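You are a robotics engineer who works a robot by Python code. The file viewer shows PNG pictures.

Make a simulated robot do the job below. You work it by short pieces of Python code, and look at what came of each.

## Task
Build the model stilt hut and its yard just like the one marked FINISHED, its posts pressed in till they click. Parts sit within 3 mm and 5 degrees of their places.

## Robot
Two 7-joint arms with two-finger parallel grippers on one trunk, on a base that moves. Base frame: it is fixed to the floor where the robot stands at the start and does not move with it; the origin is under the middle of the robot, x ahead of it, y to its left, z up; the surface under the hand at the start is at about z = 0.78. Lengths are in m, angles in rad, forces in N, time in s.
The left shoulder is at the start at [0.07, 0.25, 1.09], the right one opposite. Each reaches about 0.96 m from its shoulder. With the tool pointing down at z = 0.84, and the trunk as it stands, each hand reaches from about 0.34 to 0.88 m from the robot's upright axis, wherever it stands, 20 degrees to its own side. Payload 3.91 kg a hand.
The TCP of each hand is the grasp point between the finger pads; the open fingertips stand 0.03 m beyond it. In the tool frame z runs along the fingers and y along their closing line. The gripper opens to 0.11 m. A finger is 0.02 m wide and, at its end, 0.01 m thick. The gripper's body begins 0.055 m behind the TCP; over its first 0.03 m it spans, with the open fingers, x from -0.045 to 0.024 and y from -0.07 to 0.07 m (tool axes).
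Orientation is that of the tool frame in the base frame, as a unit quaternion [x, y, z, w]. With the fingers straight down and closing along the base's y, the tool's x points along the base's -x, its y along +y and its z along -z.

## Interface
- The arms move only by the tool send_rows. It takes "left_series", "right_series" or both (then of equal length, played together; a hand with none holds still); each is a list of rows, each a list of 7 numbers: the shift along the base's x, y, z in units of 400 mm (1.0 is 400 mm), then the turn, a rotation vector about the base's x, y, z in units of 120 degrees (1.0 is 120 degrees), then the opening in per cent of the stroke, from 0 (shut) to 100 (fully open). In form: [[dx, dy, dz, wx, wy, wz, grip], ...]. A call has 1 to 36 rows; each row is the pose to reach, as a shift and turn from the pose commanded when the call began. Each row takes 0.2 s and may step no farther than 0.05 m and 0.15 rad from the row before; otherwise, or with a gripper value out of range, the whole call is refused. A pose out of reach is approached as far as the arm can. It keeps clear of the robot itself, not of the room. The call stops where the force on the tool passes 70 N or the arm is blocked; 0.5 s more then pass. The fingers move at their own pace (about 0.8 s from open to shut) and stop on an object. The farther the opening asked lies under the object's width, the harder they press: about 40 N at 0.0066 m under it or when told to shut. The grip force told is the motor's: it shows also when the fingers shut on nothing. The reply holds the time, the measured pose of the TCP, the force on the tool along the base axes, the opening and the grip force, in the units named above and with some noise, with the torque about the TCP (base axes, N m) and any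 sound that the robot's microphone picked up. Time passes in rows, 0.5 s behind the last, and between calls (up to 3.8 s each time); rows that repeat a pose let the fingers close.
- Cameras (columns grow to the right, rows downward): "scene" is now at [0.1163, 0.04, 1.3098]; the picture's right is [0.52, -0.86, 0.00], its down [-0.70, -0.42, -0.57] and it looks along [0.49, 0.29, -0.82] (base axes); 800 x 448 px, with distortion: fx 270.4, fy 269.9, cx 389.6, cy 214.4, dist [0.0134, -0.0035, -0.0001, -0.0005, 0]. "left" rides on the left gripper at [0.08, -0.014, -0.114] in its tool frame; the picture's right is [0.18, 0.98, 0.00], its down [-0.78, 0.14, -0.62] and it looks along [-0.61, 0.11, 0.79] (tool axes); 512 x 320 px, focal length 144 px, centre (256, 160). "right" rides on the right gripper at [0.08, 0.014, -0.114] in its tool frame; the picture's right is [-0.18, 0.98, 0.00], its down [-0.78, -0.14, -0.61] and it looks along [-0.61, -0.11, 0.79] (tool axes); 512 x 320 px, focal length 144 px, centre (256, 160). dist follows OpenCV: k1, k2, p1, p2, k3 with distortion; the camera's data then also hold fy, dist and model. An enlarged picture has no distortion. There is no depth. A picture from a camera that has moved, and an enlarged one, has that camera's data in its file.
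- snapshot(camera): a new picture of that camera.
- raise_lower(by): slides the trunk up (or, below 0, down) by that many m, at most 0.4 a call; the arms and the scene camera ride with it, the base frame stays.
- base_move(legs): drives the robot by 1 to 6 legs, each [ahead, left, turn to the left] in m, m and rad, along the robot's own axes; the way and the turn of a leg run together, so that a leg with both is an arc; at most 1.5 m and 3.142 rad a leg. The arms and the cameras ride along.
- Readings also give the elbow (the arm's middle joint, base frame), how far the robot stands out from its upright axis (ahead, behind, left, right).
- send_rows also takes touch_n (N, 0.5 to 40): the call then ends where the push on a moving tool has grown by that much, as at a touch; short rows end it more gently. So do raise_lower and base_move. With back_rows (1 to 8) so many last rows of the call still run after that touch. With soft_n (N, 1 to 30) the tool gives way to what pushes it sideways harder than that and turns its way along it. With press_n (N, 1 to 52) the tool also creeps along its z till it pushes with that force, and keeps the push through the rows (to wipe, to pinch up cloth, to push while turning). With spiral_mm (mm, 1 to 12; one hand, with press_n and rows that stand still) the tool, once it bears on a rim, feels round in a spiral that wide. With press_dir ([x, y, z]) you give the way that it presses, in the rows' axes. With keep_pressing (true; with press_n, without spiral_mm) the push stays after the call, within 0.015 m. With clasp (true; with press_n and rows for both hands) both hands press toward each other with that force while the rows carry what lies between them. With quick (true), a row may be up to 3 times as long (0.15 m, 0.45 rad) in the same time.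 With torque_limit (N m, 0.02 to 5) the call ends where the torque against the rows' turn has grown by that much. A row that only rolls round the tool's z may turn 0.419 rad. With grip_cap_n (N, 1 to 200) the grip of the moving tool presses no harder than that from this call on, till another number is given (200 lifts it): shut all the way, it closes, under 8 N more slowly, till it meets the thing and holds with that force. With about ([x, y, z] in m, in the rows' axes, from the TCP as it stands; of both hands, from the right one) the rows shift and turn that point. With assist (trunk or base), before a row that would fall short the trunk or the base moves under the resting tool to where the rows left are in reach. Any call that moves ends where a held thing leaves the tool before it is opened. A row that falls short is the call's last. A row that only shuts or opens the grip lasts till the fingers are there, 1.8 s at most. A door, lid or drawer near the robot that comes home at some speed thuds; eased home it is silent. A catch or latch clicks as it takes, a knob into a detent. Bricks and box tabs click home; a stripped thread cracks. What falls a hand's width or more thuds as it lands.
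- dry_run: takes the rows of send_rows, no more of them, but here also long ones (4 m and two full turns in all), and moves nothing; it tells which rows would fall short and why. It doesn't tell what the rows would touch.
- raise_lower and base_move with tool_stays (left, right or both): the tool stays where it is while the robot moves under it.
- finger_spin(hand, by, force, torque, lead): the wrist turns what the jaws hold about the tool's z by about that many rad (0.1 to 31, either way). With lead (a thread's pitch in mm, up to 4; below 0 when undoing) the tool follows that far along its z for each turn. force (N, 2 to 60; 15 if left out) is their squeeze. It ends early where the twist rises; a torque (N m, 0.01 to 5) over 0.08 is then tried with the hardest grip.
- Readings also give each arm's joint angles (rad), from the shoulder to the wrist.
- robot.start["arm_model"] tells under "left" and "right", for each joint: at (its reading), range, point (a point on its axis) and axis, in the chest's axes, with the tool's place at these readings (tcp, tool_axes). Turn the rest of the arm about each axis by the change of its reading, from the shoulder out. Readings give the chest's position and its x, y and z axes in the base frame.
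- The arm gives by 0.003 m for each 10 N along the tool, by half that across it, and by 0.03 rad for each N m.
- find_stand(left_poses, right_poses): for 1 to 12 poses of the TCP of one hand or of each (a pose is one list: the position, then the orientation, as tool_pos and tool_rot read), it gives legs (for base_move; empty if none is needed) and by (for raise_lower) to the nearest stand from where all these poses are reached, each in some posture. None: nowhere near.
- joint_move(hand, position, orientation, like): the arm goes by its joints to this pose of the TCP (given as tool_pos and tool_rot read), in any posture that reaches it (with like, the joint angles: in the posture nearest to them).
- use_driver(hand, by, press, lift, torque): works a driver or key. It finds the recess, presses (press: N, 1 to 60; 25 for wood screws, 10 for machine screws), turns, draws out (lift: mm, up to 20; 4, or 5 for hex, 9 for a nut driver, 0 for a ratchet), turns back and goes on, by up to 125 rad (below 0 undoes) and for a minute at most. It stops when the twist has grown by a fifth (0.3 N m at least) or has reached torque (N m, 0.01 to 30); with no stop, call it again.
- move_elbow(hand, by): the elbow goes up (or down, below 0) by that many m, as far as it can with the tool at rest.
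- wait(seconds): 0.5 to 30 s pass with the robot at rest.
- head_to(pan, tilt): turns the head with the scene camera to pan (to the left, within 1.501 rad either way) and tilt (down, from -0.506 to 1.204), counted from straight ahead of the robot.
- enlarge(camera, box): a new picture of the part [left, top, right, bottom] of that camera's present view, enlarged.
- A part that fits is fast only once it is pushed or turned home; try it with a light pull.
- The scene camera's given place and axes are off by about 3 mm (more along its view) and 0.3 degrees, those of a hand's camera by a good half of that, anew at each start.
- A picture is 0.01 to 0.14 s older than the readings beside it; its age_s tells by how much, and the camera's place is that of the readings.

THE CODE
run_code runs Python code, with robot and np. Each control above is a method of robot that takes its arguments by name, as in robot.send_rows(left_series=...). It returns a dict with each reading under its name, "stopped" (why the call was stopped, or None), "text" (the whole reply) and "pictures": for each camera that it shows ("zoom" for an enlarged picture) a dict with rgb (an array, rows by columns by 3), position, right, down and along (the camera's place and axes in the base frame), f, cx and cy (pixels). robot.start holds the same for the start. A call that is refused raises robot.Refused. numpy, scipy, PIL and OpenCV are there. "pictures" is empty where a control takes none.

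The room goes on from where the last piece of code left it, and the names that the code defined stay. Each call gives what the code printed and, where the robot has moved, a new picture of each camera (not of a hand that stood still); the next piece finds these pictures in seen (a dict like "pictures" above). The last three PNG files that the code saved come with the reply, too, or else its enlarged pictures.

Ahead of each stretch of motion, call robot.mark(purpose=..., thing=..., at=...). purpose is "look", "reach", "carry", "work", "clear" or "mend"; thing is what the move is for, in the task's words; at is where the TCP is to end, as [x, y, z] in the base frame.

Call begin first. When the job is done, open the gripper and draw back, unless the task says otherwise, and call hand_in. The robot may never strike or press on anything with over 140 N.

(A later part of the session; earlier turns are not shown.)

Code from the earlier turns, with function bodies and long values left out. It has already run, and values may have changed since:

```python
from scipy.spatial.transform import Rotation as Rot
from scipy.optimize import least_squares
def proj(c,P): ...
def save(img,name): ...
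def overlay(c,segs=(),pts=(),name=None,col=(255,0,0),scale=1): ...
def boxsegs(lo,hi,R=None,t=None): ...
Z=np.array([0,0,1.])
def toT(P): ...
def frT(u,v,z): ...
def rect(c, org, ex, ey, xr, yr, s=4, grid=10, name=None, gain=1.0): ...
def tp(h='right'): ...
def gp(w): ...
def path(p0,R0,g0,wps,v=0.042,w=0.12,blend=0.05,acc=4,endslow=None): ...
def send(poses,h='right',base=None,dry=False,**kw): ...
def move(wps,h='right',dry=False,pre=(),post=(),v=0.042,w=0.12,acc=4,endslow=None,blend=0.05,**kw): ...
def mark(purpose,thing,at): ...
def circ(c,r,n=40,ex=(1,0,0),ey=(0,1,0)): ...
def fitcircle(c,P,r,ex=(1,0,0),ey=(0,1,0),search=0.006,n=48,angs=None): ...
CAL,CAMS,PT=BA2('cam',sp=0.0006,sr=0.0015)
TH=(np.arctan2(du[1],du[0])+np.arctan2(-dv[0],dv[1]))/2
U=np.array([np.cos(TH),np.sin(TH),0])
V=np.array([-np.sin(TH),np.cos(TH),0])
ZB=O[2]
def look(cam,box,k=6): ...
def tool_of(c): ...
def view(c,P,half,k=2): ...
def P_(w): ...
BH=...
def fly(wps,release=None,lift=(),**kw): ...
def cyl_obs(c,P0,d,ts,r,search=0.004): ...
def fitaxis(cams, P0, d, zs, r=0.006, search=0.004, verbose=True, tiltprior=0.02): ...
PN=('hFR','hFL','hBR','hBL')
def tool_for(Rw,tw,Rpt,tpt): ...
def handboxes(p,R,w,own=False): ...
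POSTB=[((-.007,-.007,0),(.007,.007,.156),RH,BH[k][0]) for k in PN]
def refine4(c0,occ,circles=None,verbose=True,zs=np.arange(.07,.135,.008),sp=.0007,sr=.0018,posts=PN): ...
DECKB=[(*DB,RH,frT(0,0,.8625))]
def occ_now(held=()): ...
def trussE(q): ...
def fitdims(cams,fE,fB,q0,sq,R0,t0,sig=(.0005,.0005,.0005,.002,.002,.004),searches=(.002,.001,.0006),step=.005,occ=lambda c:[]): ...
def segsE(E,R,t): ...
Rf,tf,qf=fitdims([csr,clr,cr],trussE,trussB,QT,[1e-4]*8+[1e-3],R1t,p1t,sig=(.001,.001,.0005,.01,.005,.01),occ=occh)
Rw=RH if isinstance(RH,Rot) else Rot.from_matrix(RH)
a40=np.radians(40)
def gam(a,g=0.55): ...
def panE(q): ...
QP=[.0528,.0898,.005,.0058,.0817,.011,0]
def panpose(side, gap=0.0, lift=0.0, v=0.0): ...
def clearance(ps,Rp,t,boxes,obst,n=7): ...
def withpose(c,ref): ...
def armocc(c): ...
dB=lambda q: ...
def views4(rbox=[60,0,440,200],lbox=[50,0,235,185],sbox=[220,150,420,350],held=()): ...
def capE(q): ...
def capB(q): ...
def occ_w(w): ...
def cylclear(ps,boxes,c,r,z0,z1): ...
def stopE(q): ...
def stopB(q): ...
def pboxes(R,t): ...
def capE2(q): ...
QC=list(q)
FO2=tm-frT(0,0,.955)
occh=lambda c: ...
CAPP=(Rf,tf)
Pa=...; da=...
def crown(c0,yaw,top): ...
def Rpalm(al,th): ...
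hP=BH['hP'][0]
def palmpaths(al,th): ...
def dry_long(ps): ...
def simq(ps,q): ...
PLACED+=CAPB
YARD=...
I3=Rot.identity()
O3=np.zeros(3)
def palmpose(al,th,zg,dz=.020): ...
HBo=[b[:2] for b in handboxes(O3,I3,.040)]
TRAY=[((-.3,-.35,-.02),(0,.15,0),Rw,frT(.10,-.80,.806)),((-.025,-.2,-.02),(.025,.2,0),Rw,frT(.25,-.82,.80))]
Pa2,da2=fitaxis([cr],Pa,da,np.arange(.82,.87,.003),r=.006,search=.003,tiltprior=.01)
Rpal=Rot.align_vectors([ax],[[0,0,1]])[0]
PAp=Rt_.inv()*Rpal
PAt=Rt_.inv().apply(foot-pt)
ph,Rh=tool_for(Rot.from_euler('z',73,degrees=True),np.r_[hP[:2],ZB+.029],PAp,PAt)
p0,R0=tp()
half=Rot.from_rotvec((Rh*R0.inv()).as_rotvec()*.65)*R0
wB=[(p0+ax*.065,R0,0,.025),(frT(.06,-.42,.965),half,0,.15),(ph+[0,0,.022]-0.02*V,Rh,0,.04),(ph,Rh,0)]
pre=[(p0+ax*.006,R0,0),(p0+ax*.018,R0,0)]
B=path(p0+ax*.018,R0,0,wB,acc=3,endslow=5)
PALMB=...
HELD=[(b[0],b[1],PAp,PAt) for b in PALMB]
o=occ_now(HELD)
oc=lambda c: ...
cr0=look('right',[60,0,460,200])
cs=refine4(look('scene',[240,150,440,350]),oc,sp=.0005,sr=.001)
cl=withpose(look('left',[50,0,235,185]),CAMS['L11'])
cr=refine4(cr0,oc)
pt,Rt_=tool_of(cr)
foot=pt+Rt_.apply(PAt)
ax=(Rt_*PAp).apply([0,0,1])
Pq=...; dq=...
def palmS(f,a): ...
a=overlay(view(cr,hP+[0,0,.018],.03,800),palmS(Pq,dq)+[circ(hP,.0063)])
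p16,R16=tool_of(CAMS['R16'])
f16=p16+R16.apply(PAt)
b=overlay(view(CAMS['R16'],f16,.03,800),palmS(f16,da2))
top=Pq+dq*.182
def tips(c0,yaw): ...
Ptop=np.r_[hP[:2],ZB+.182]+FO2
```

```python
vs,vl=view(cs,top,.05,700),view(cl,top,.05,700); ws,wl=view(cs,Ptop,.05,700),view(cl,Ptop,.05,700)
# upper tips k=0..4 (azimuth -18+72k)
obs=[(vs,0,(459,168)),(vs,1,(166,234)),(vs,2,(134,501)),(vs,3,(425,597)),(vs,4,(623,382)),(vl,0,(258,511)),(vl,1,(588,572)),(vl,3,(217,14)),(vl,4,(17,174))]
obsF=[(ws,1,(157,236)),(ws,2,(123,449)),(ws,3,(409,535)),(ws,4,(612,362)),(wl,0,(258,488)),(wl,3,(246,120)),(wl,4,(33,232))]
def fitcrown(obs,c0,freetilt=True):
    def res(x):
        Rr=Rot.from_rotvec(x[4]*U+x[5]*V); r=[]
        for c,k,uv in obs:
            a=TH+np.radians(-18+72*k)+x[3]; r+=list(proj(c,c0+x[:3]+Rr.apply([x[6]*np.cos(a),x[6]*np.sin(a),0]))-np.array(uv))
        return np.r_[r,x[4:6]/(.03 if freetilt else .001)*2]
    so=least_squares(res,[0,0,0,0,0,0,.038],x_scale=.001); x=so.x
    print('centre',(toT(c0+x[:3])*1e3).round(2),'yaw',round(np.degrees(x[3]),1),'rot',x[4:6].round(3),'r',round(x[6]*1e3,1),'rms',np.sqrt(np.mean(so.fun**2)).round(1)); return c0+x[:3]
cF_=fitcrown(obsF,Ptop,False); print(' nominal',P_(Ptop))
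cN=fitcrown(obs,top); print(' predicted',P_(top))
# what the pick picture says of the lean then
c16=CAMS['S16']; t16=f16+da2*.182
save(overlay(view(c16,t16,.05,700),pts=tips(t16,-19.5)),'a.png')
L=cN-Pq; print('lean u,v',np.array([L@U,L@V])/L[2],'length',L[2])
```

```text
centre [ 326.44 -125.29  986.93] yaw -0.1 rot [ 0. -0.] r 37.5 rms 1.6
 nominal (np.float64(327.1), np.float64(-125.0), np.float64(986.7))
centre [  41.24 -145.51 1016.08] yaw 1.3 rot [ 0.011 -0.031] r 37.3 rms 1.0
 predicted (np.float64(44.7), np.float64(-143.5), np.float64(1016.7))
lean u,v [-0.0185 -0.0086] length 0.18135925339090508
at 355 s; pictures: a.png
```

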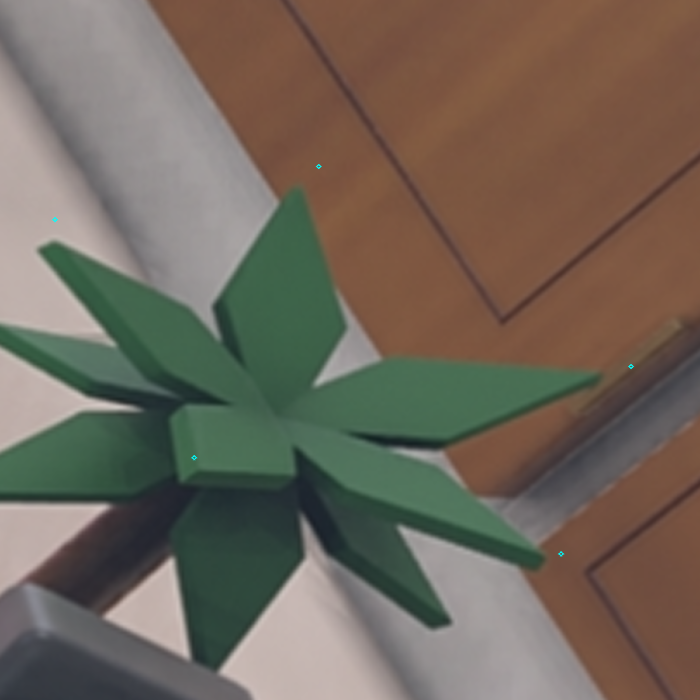

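```python
p,R=tp(); footE=frT(.0451,-.1436,.8342); rv=-0.009*U+0.018*V
tgt=np.r_[hP[:2],footE[2]-.009]; ps=[]
for f in(1/3,2/3,1):
    Ri=Rot.from_rotvec(rv*f); ps.append((footE+(tgt-footE)*f+Ri.apply(p-footE),Ri*R,0))
pe,Re,_=ps[-1]
for k in range(1,7): ps.append((pe-Z*0.004*k,Re,0))
mark('carry','palm',pe-Z*.0205)
r=send(ps,touch_n=5)
o=occ_now(HELD); oc=lambda c:o(c)+armocc(c)
cr0=look('right',[60,0,460,200]); cr=refine4(cr0,oc,circles=[])
pt,Rt_=tool_of(cr); foot=pt+Rt_.apply(PAt); print('foot',(toT(foot)*1e3).round(2))
save(np.hstack([view(cr,hP+[0,0,.012],.03,800)['rgb'],overlay(view(cr,hP+[0,0,.012],.03,800),[circ(hP,.0063),circ(hP,.0095)])]),'a.png')
```

```text
t 357.0 stopped stopped in row 9 (right hand): the force on the tool changed by as much as was asked; the commanded pose now lies on the row's line, as far along as the tool got | T [  31.5 -153.9  901.2] psi 32.8 zdir [ 0.7409  0.4831 -0.4665] | F [-1.2, 0.0, -1.0] M [-0.01, 0.08, 0.03] w 0.011 gf 39.9
   q [0.941, 0.539, -2.025, 1.932, -0.442, -1.316, 1.92] elbow [  36. -545. 1156.] ["right joints allow a turn about the tool's z of: [2.967, -5.411]", "stopped in row 9 (right hand): the force on the tool changed by as much as was asked; the commanded pose now lies on the row's line, as far along as the tool got"]
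refine right edges 26 other 9 [ 0.57 -0.28  0.18  1.38 -0.37 -0.32] inl 30 med px 0.18
foot [  44.26 -145.28  805.34]
at 357 s; pictures: scene, right, a.png
```

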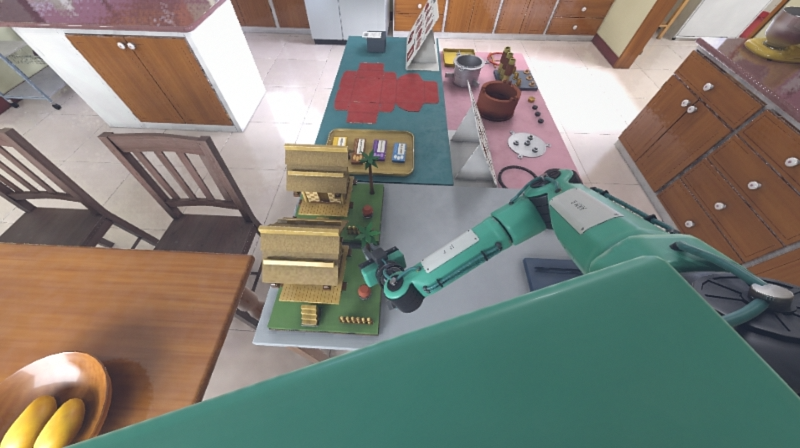

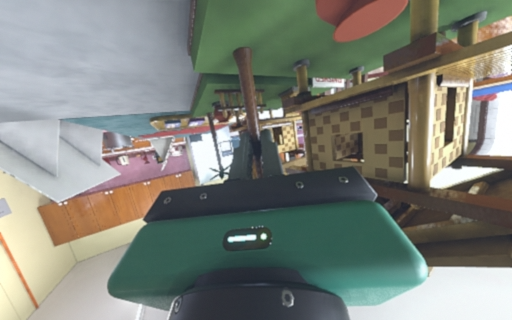

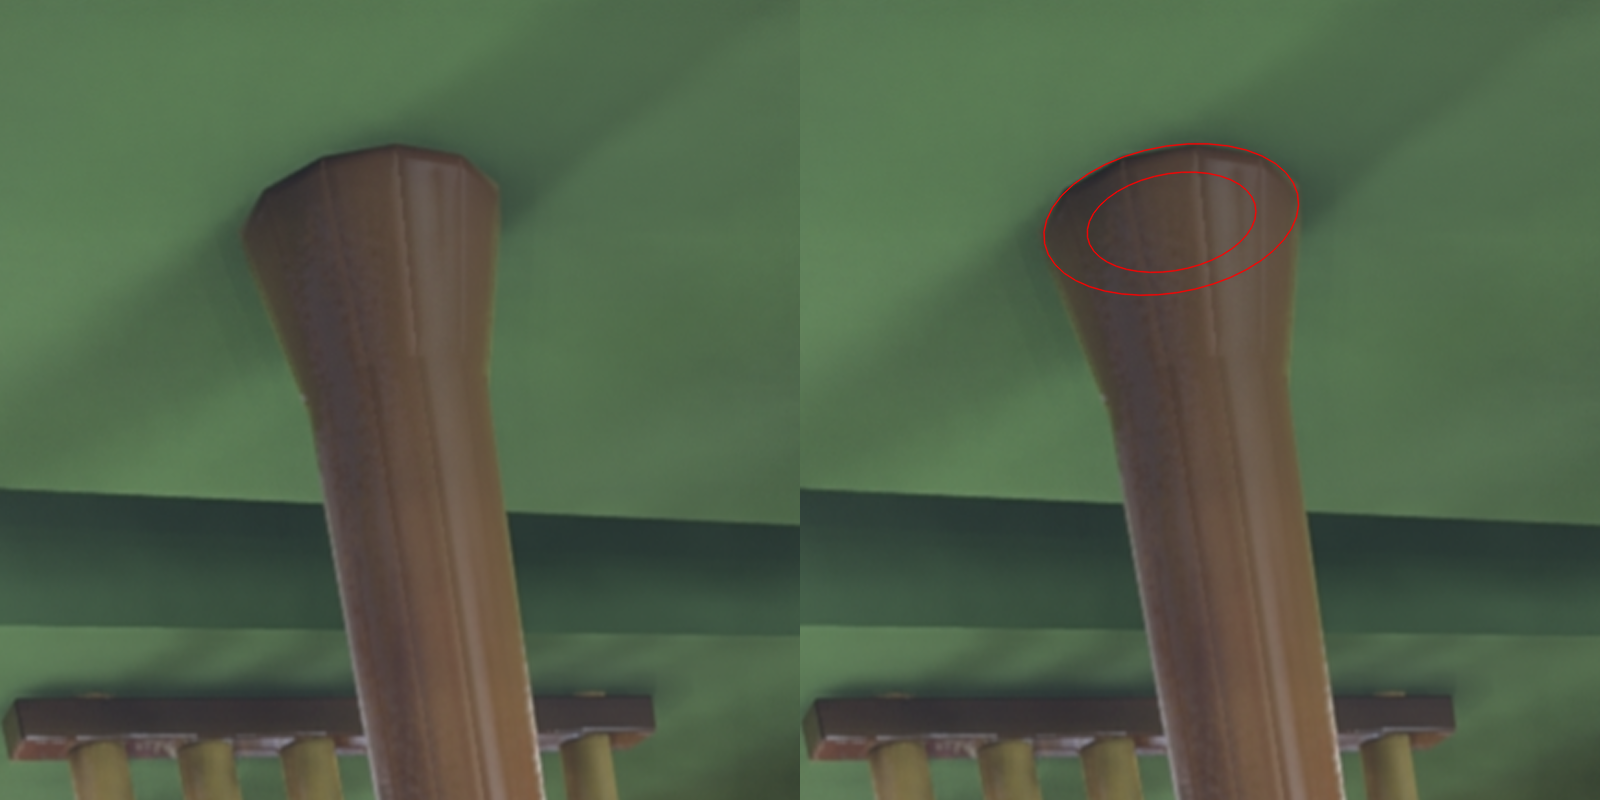

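```python
c=refine4(look('right',[190,0,512,240]),oc,circles=[]); CAMS['R18']=c
save(gam(c['rgb'],.8)[::-1,::-1],'a.png')
lo,hi,Rd,td=DECKB[0]
S=boxsegs(lo,hi,Rd,td)+[s_ for b in PLACED[:4] for s_ in boxsegs(*b)]+[circ(BH[k][0],.011) for k in PN]
save(overlay(c,S)[::-1,::-1],'b.png')
```

```text
refine right edges 25 other 9 [ 0.52 -0.25  0.15  1.54 -0.48 -0.51] inl 28 med px 0.16
at 357 s; pictures: a.png, b.png
```

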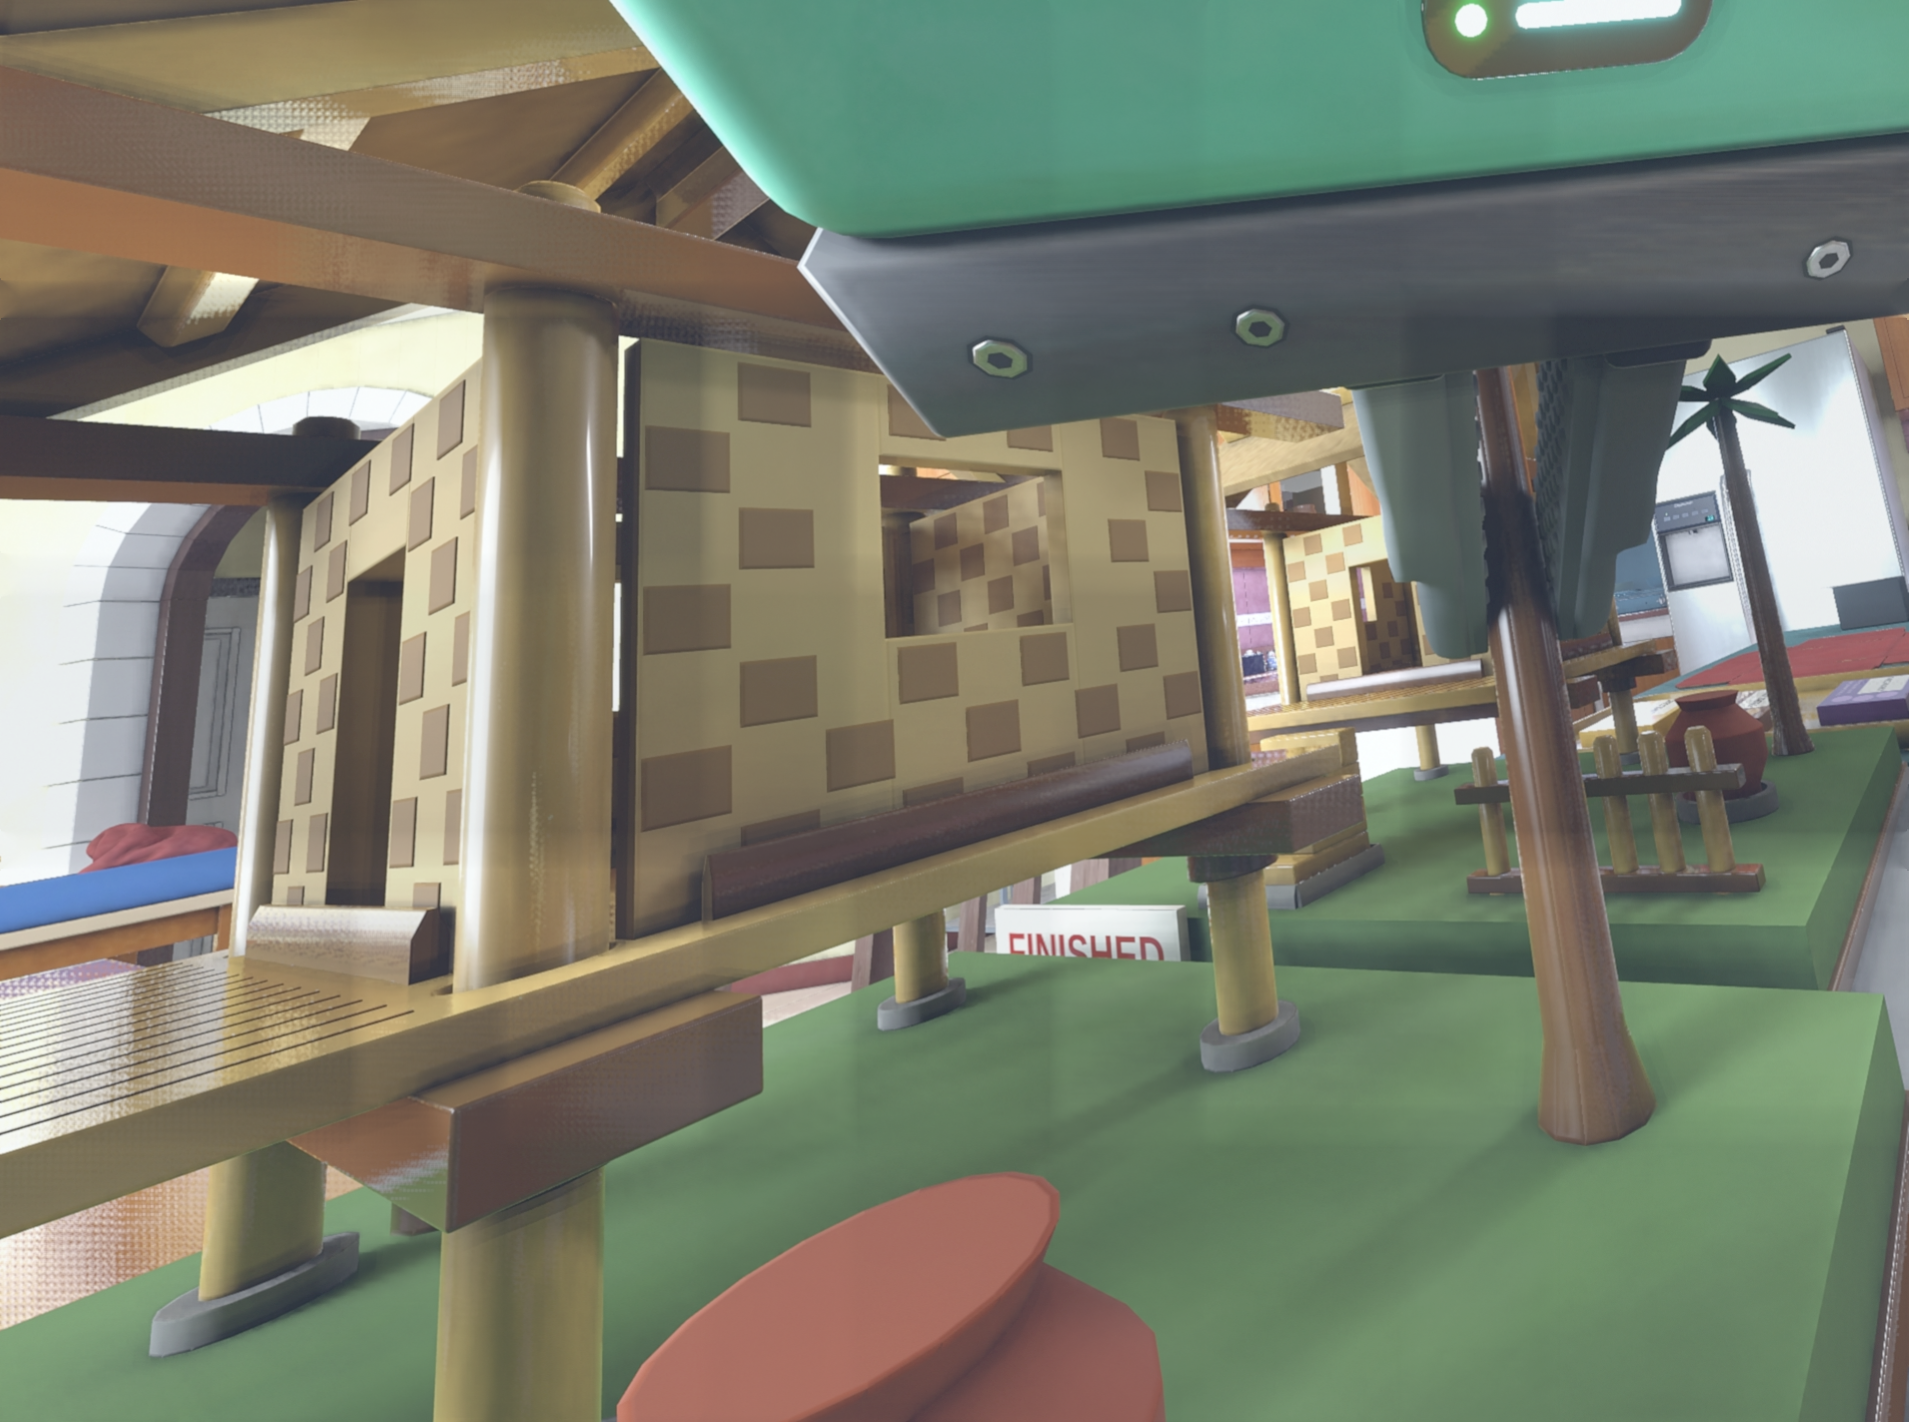

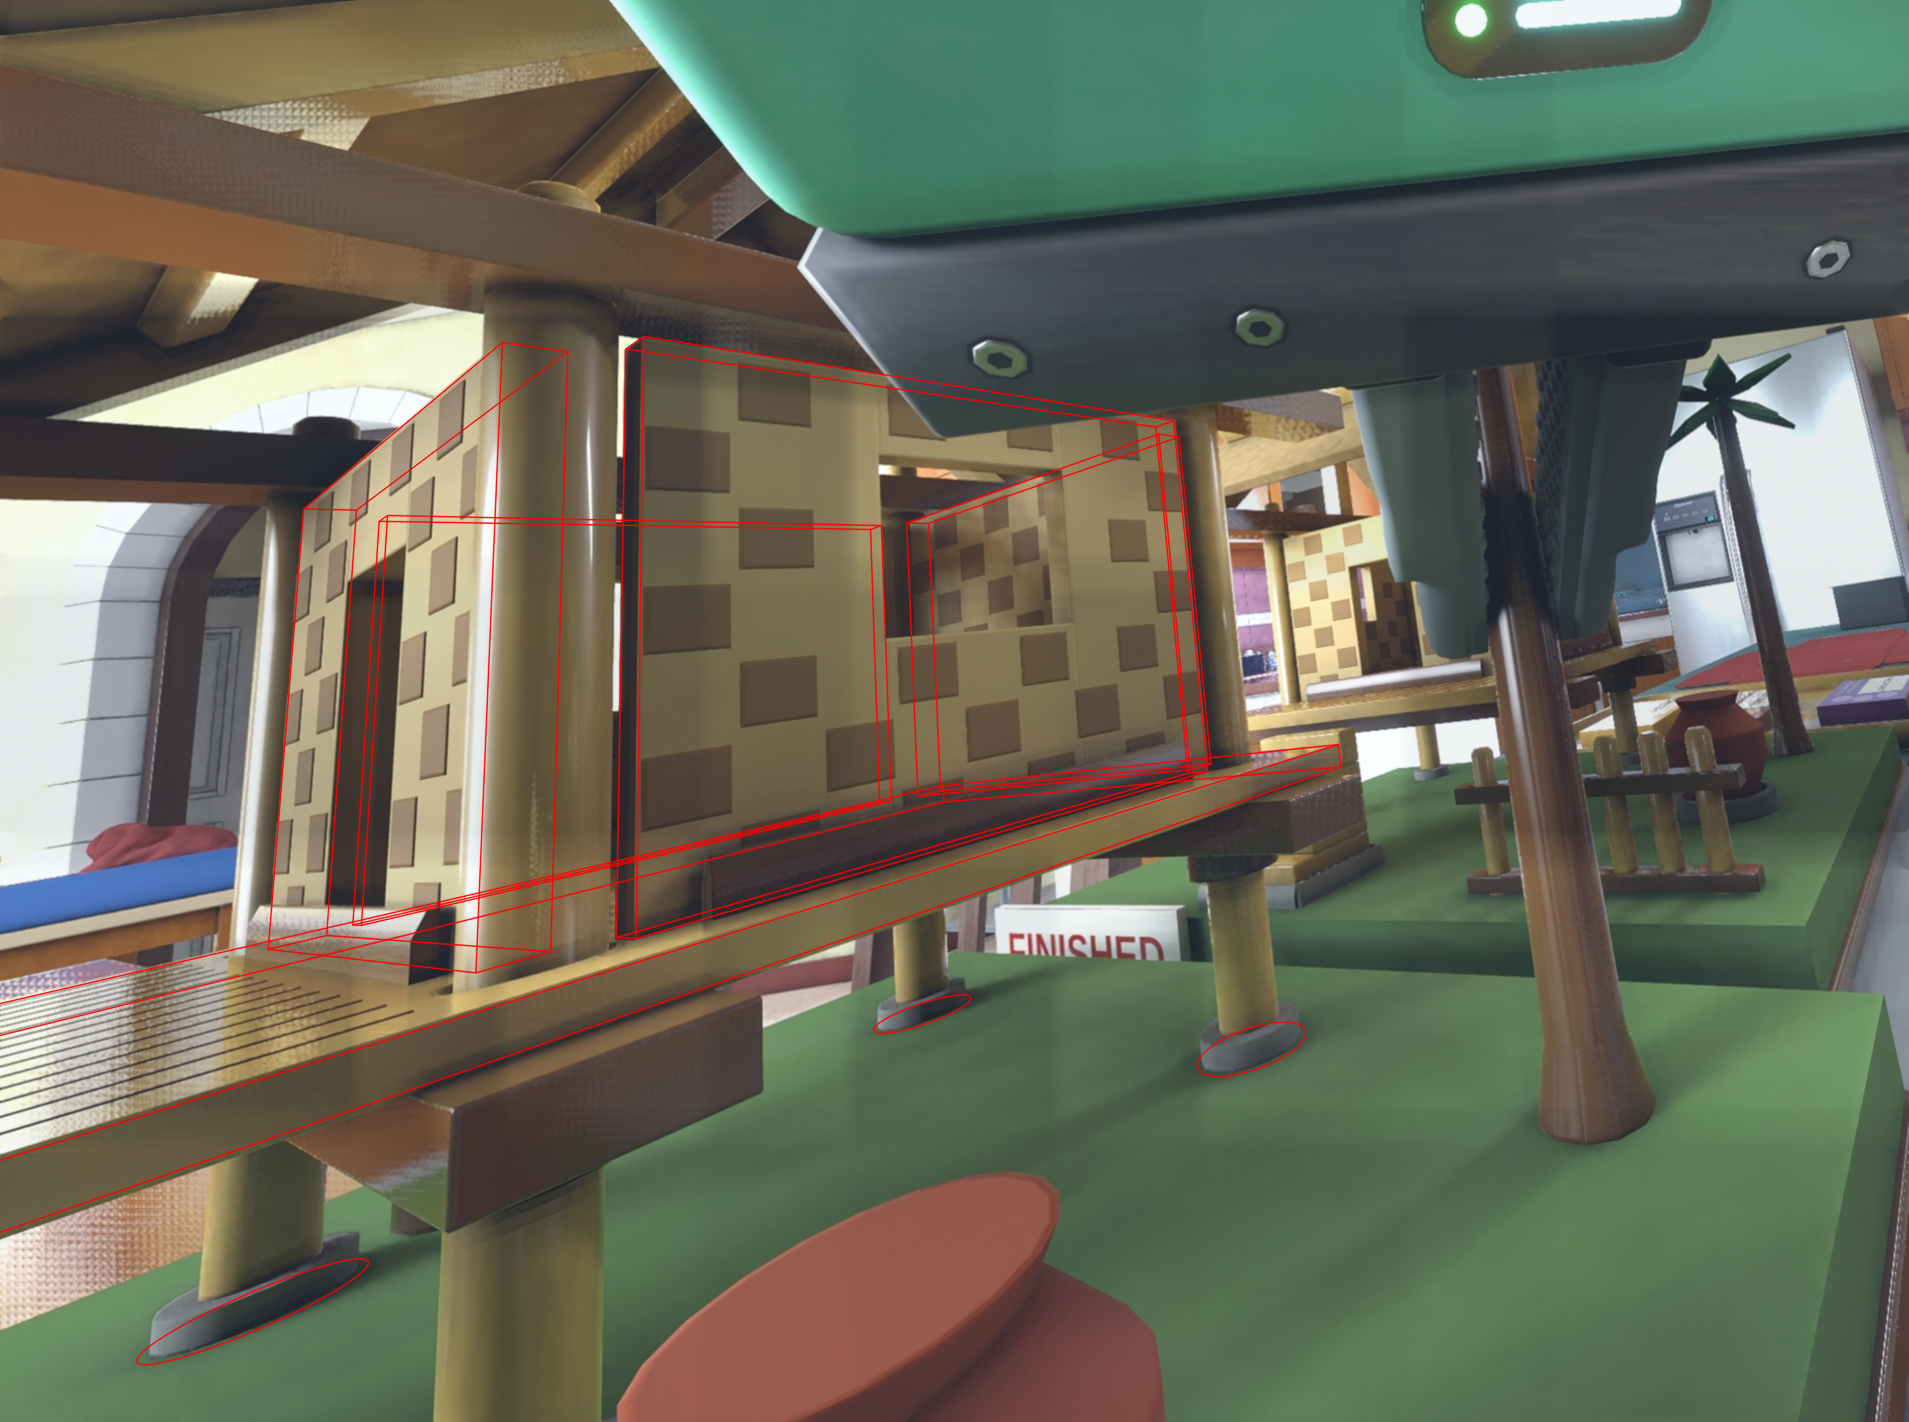

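```python
p0,R0=tp(); z2=R0.apply([0,0,1]); h2=np.r_[z2[:2],0]/np.linalg.norm(z2[:2])
d1=-0.075*h2+0.022*Z
end=frT(-0.02,-0.33,0.97)
wps=[(p0+d1,R0,gp(.05),.025),(end,R0,gp(.07))]
ps=path(p0+d1*.13,R0,gp(.04),wps,acc=3); HBo=[b[:2] for b in handboxes(O3,I3,.06)]
print(clearance(ps,I3,O3,HBo,PLACED+YARD+POSTB+DECKB),cylclear(ps,HBo,hP,.038,.951,.99))
mark('clear','palm',end)
r=fly(wps,release=0.040,lift=(d1*.13,))
cs=refine4(look('scene',[240,130,440,350]),lambda c:occ_now()(c)+armocc(c),sp=.0005,sr=.001); cl=withpose(look('left',[50,0,235,185]),CAMS['L11']); cr=look('right',[100,0,512,260],4)
CAMS['S19'],CAMS['L19'],CAMS['R19']=cs,cl,cr
save(cs['rgb'],'a.png'); save(cl['rgb'],'b.png'); save(cr['rgb'][::-1,::-1],'c.png')
```

```text
[28, 43, 62, 84, 118, 142, 155] [31, 36, 39, 48, 71, 92, 103]
9 rows: every row is in reach
t 360.3 stopped None | T [ -19.6 -329.6  968.9] psi 32.92 zdir [ 0.7415  0.4816 -0.4671] | F [-0.8, 0.1, 0.4] M [0.01, 0.01, -0.02] w 0.0696 gf 0.1
   q [0.918, 1.025, -2.162, 2.335, -0.737, -1.304, 1.916] elbow [ -14. -718. 1225.] ["right joints allow a turn about the tool's z of: [1.222, -5.061]"]
refine scene edges 41 other 0 [ 0.03  0.35 -0.73  0.32  0.12  0.17] inl 41 med px 0.15
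at 360 s; pictures: scene, right, a.png, b.png, c.png
```

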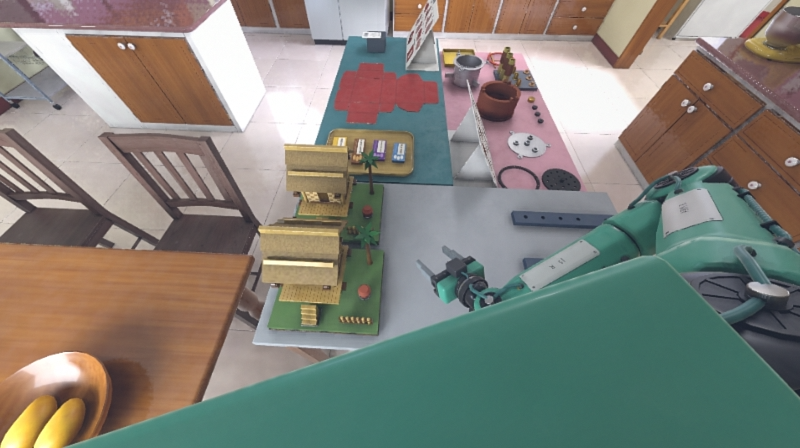

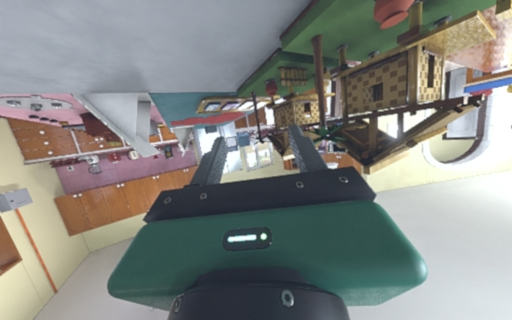

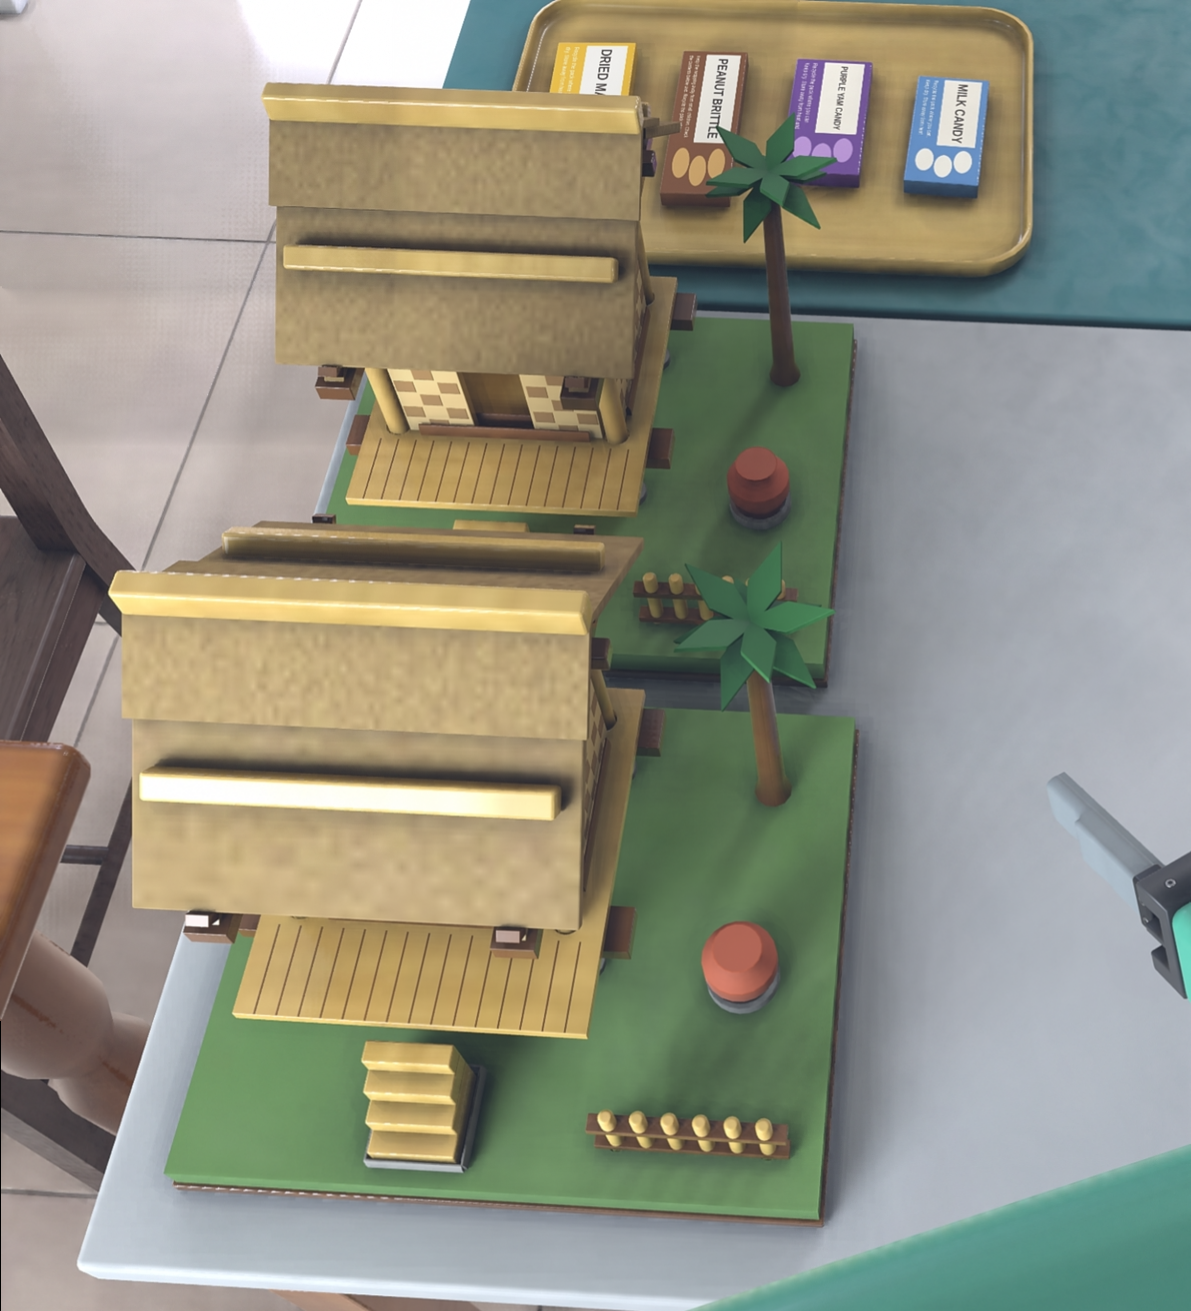

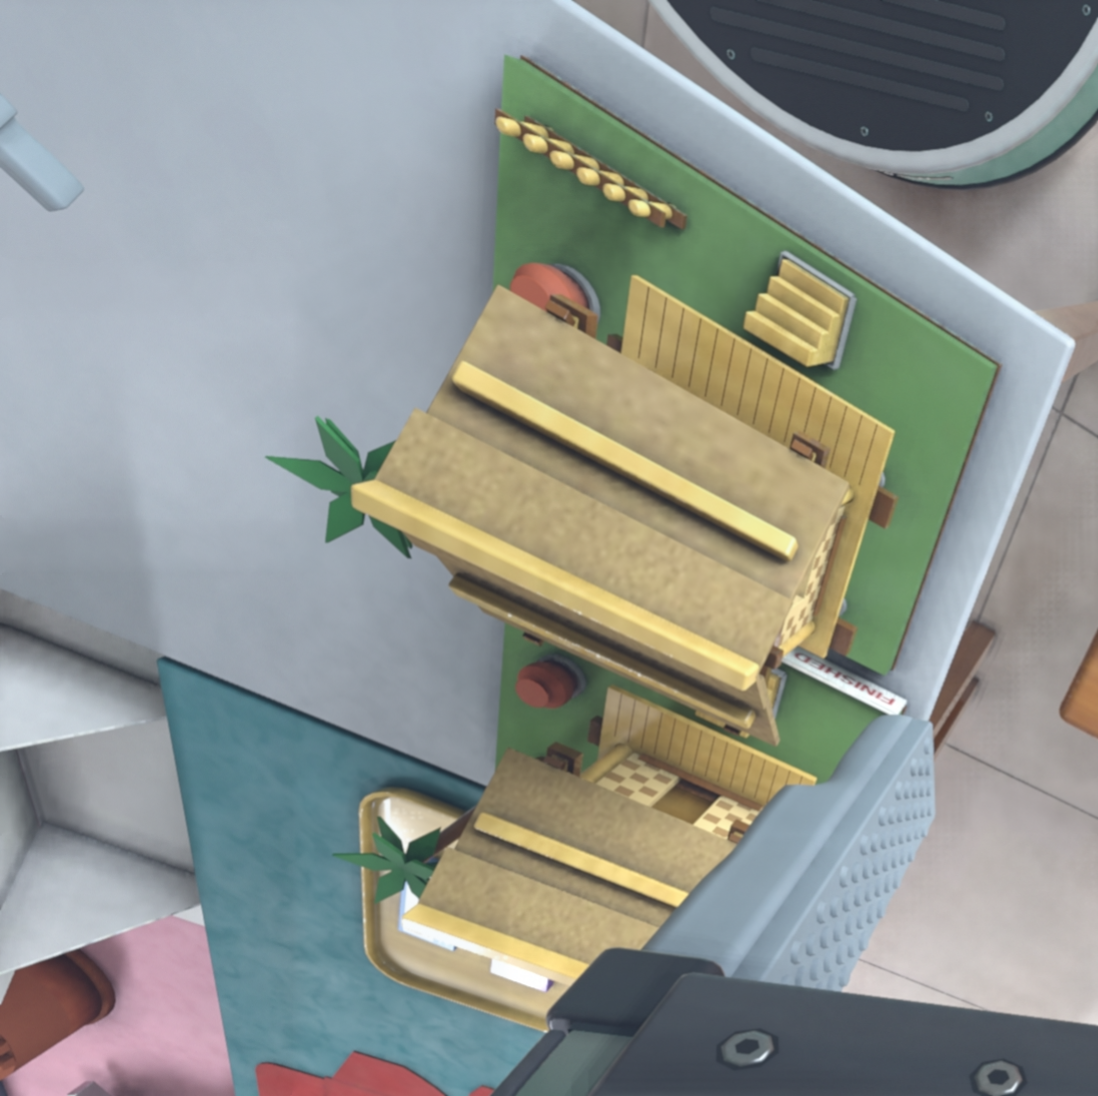

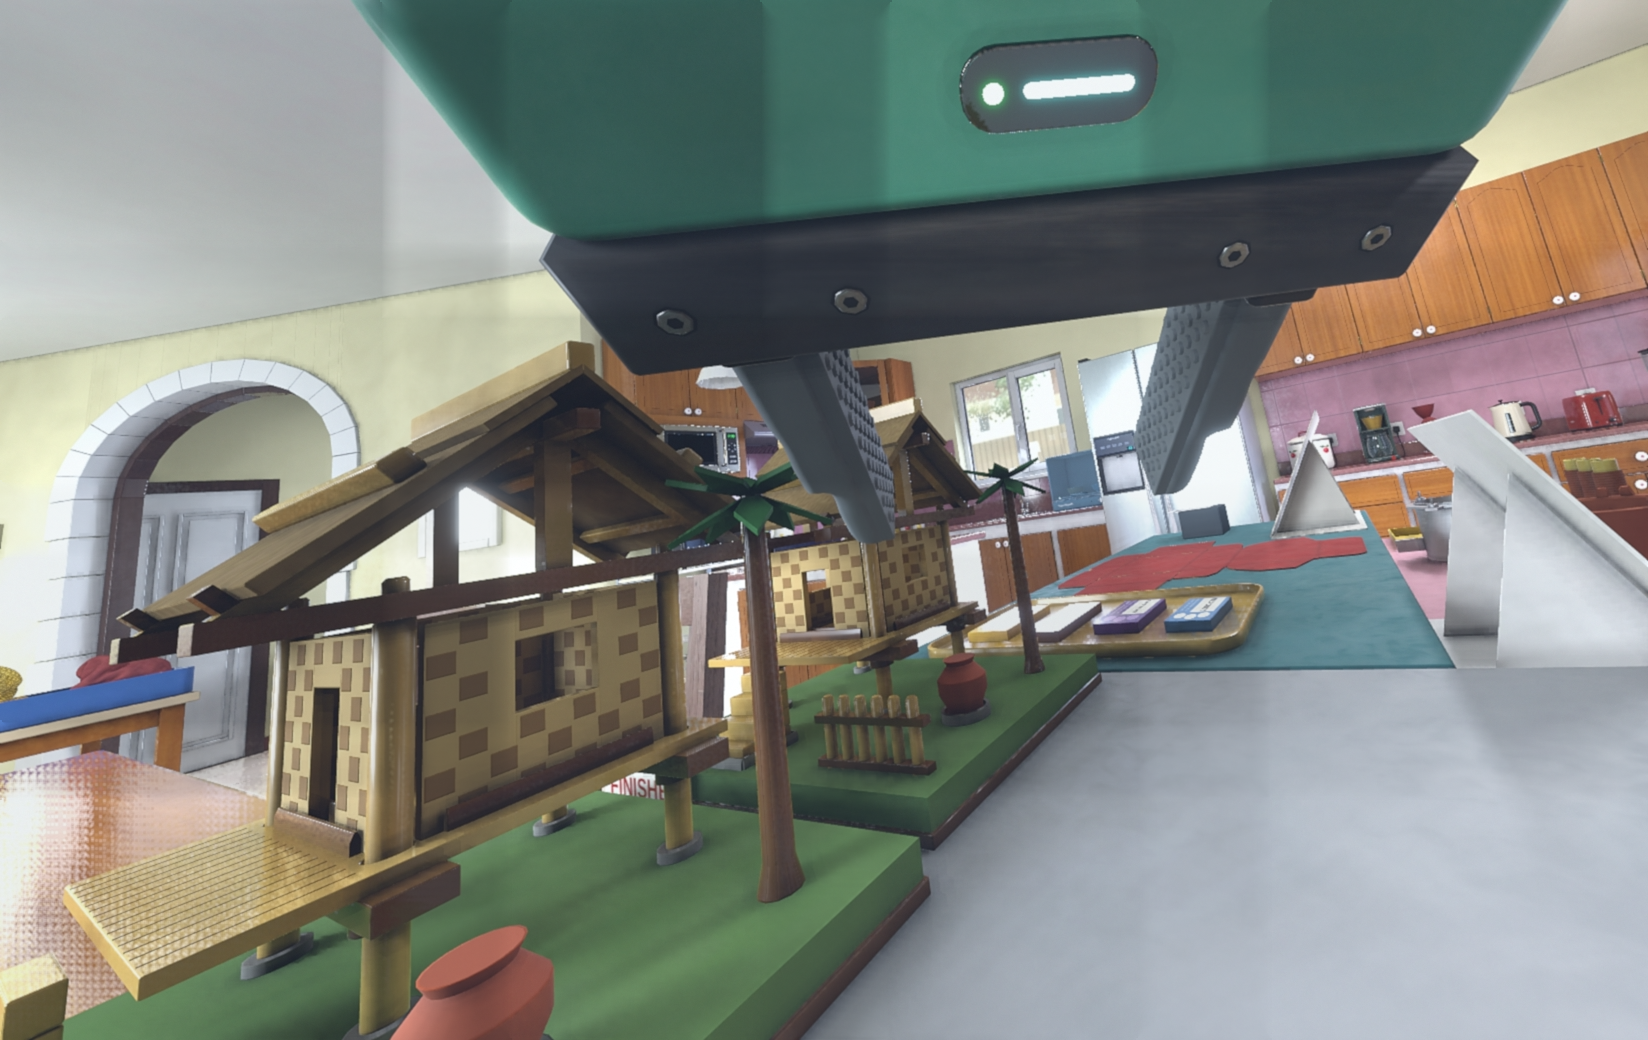

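```python
cr=refine4(look('right',[230,0,512,200]),lambda c:occ_now()(c)+[((-.012,-.012,0),(.012,.012,.2),Rw,hP)],circles=[]); CAMS['R20']=cr
Pq,dq=fitaxis([cr,cs],hP+[0,0,.03],Z,[np.arange(.825,.93,.005),np.arange(.825,.88,.005)],r=.0058,search=.003)
print('palm foot',P_(Pq+dq*(ZB-Pq[2])),'top',P_(Pq+dq*(ZB+.182-Pq[2])))
Rq,tq,q=fitdims([cr,cs,cl],capE2,capB,[.0483,.0917,.003,.0062,.0101,.0917,a40],[1e-5]*7,*CAPP,sig=(.001,.001,.001,.005,.005,.005),searches=(.0015,.001,.0006),occ=lambda c:occ_now()(c)[:6] if False else [])
print('cap',(toT(tq)*1e3).round(2),((Rw.inv()*Rq).as_rotvec()*1e3).round(1))
CAPN=[(lo,hi,Rq*Rb,tq+Rq.apply(tb)) for lo,hi,Rb,tb in capB(QC)]
S=segsE(capE2(q),Rw,frT(0,0,1.049))+[s_ for side in(-1,1) for s_ in segsE(panE(QP),*panpose(side,gap=-.0004,lift=.0008))]+boxsegs((-.005,-.095,-.005),(.005,.095,.005),Rw,frT(0,0,1.020))+[s_ for s in(-1,1) for s_ in segsE(trussE(qf)[:12],Rw,frT(0,s*.062,.955))]
save(overlay(view(cr,frT(0,-.07,1.0),.125,1400),S)[::-1,::-1],'a.png')
# fence, jar, stairs: mine against the model, same planes
def pair(cam,camF,org,ex,ey,xr,yr,s=6): return np.hstack([rect(cam,org,ex,ey,xr,yr,s=s,grid=10),rect(camF,org+FO2,ex,ey,xr,yr,s=s,grid=10)])
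A=[pair(CAMS['S4'],CAMS['S4'],frT(-.135,-.125,ZB),-V,Z,(-60,60),(-15,60)),pair(cs,CAMS['R17'],frT(-.135,-.125,ZB),-V,Z,(-60,60),(-15,60))]
save(np.vstack(A),'b.png')
B=[pair(CAMS['S4'],CAMS['S4'],frT(-.055,-.14,.8424),-V,U,(-30,30),(-30,30)),pair(CAMS['L4'],CAMS['L4'],frT(-.055,-.14,.8424),-V,U,(-30,30),(-30,30))]
C=[pair(CAMS['S4'],CAMS['S4'],frT(-.12,0,.851),-V,U,(-30,30),(-30,30)),pair(CAMS['R10'],CAMS['R10'],frT(-.12,0,.851),-V,U,(-30,30),(-30,30))]
save(np.vstack([np.hstack(B),np.hstack(C)]),'c.png')
```

```text
refine right edges 19 other 9 [-0.71  0.03 -0.25  0.72 -1.07  0.61] inl 23 med px 0.13
axis at [  44.89 -144.54  834.84] lean(u,v) mrad [  8.5 -10. ] [(21, 0.07, 0.14), (12, 0.0, 0.08)]
palm foot (np.float64(44.6), np.float64(-144.2), np.float64(804.8)) top (np.float64(46.2), np.float64(-146.1), np.float64(986.8))
fit [ 0.31 -0.39  0.04  5.67  6.9   5.55] dims [ 48.65  91.7    3.     5.17  10.1   91.7  698.13] [(87, 59), (172, 172), (170, 153)]
cap [   0.62   -0.41 1048.92] [3.  3.4 5.6]
at 360 s; pictures: a.png, b.png, c.png
```

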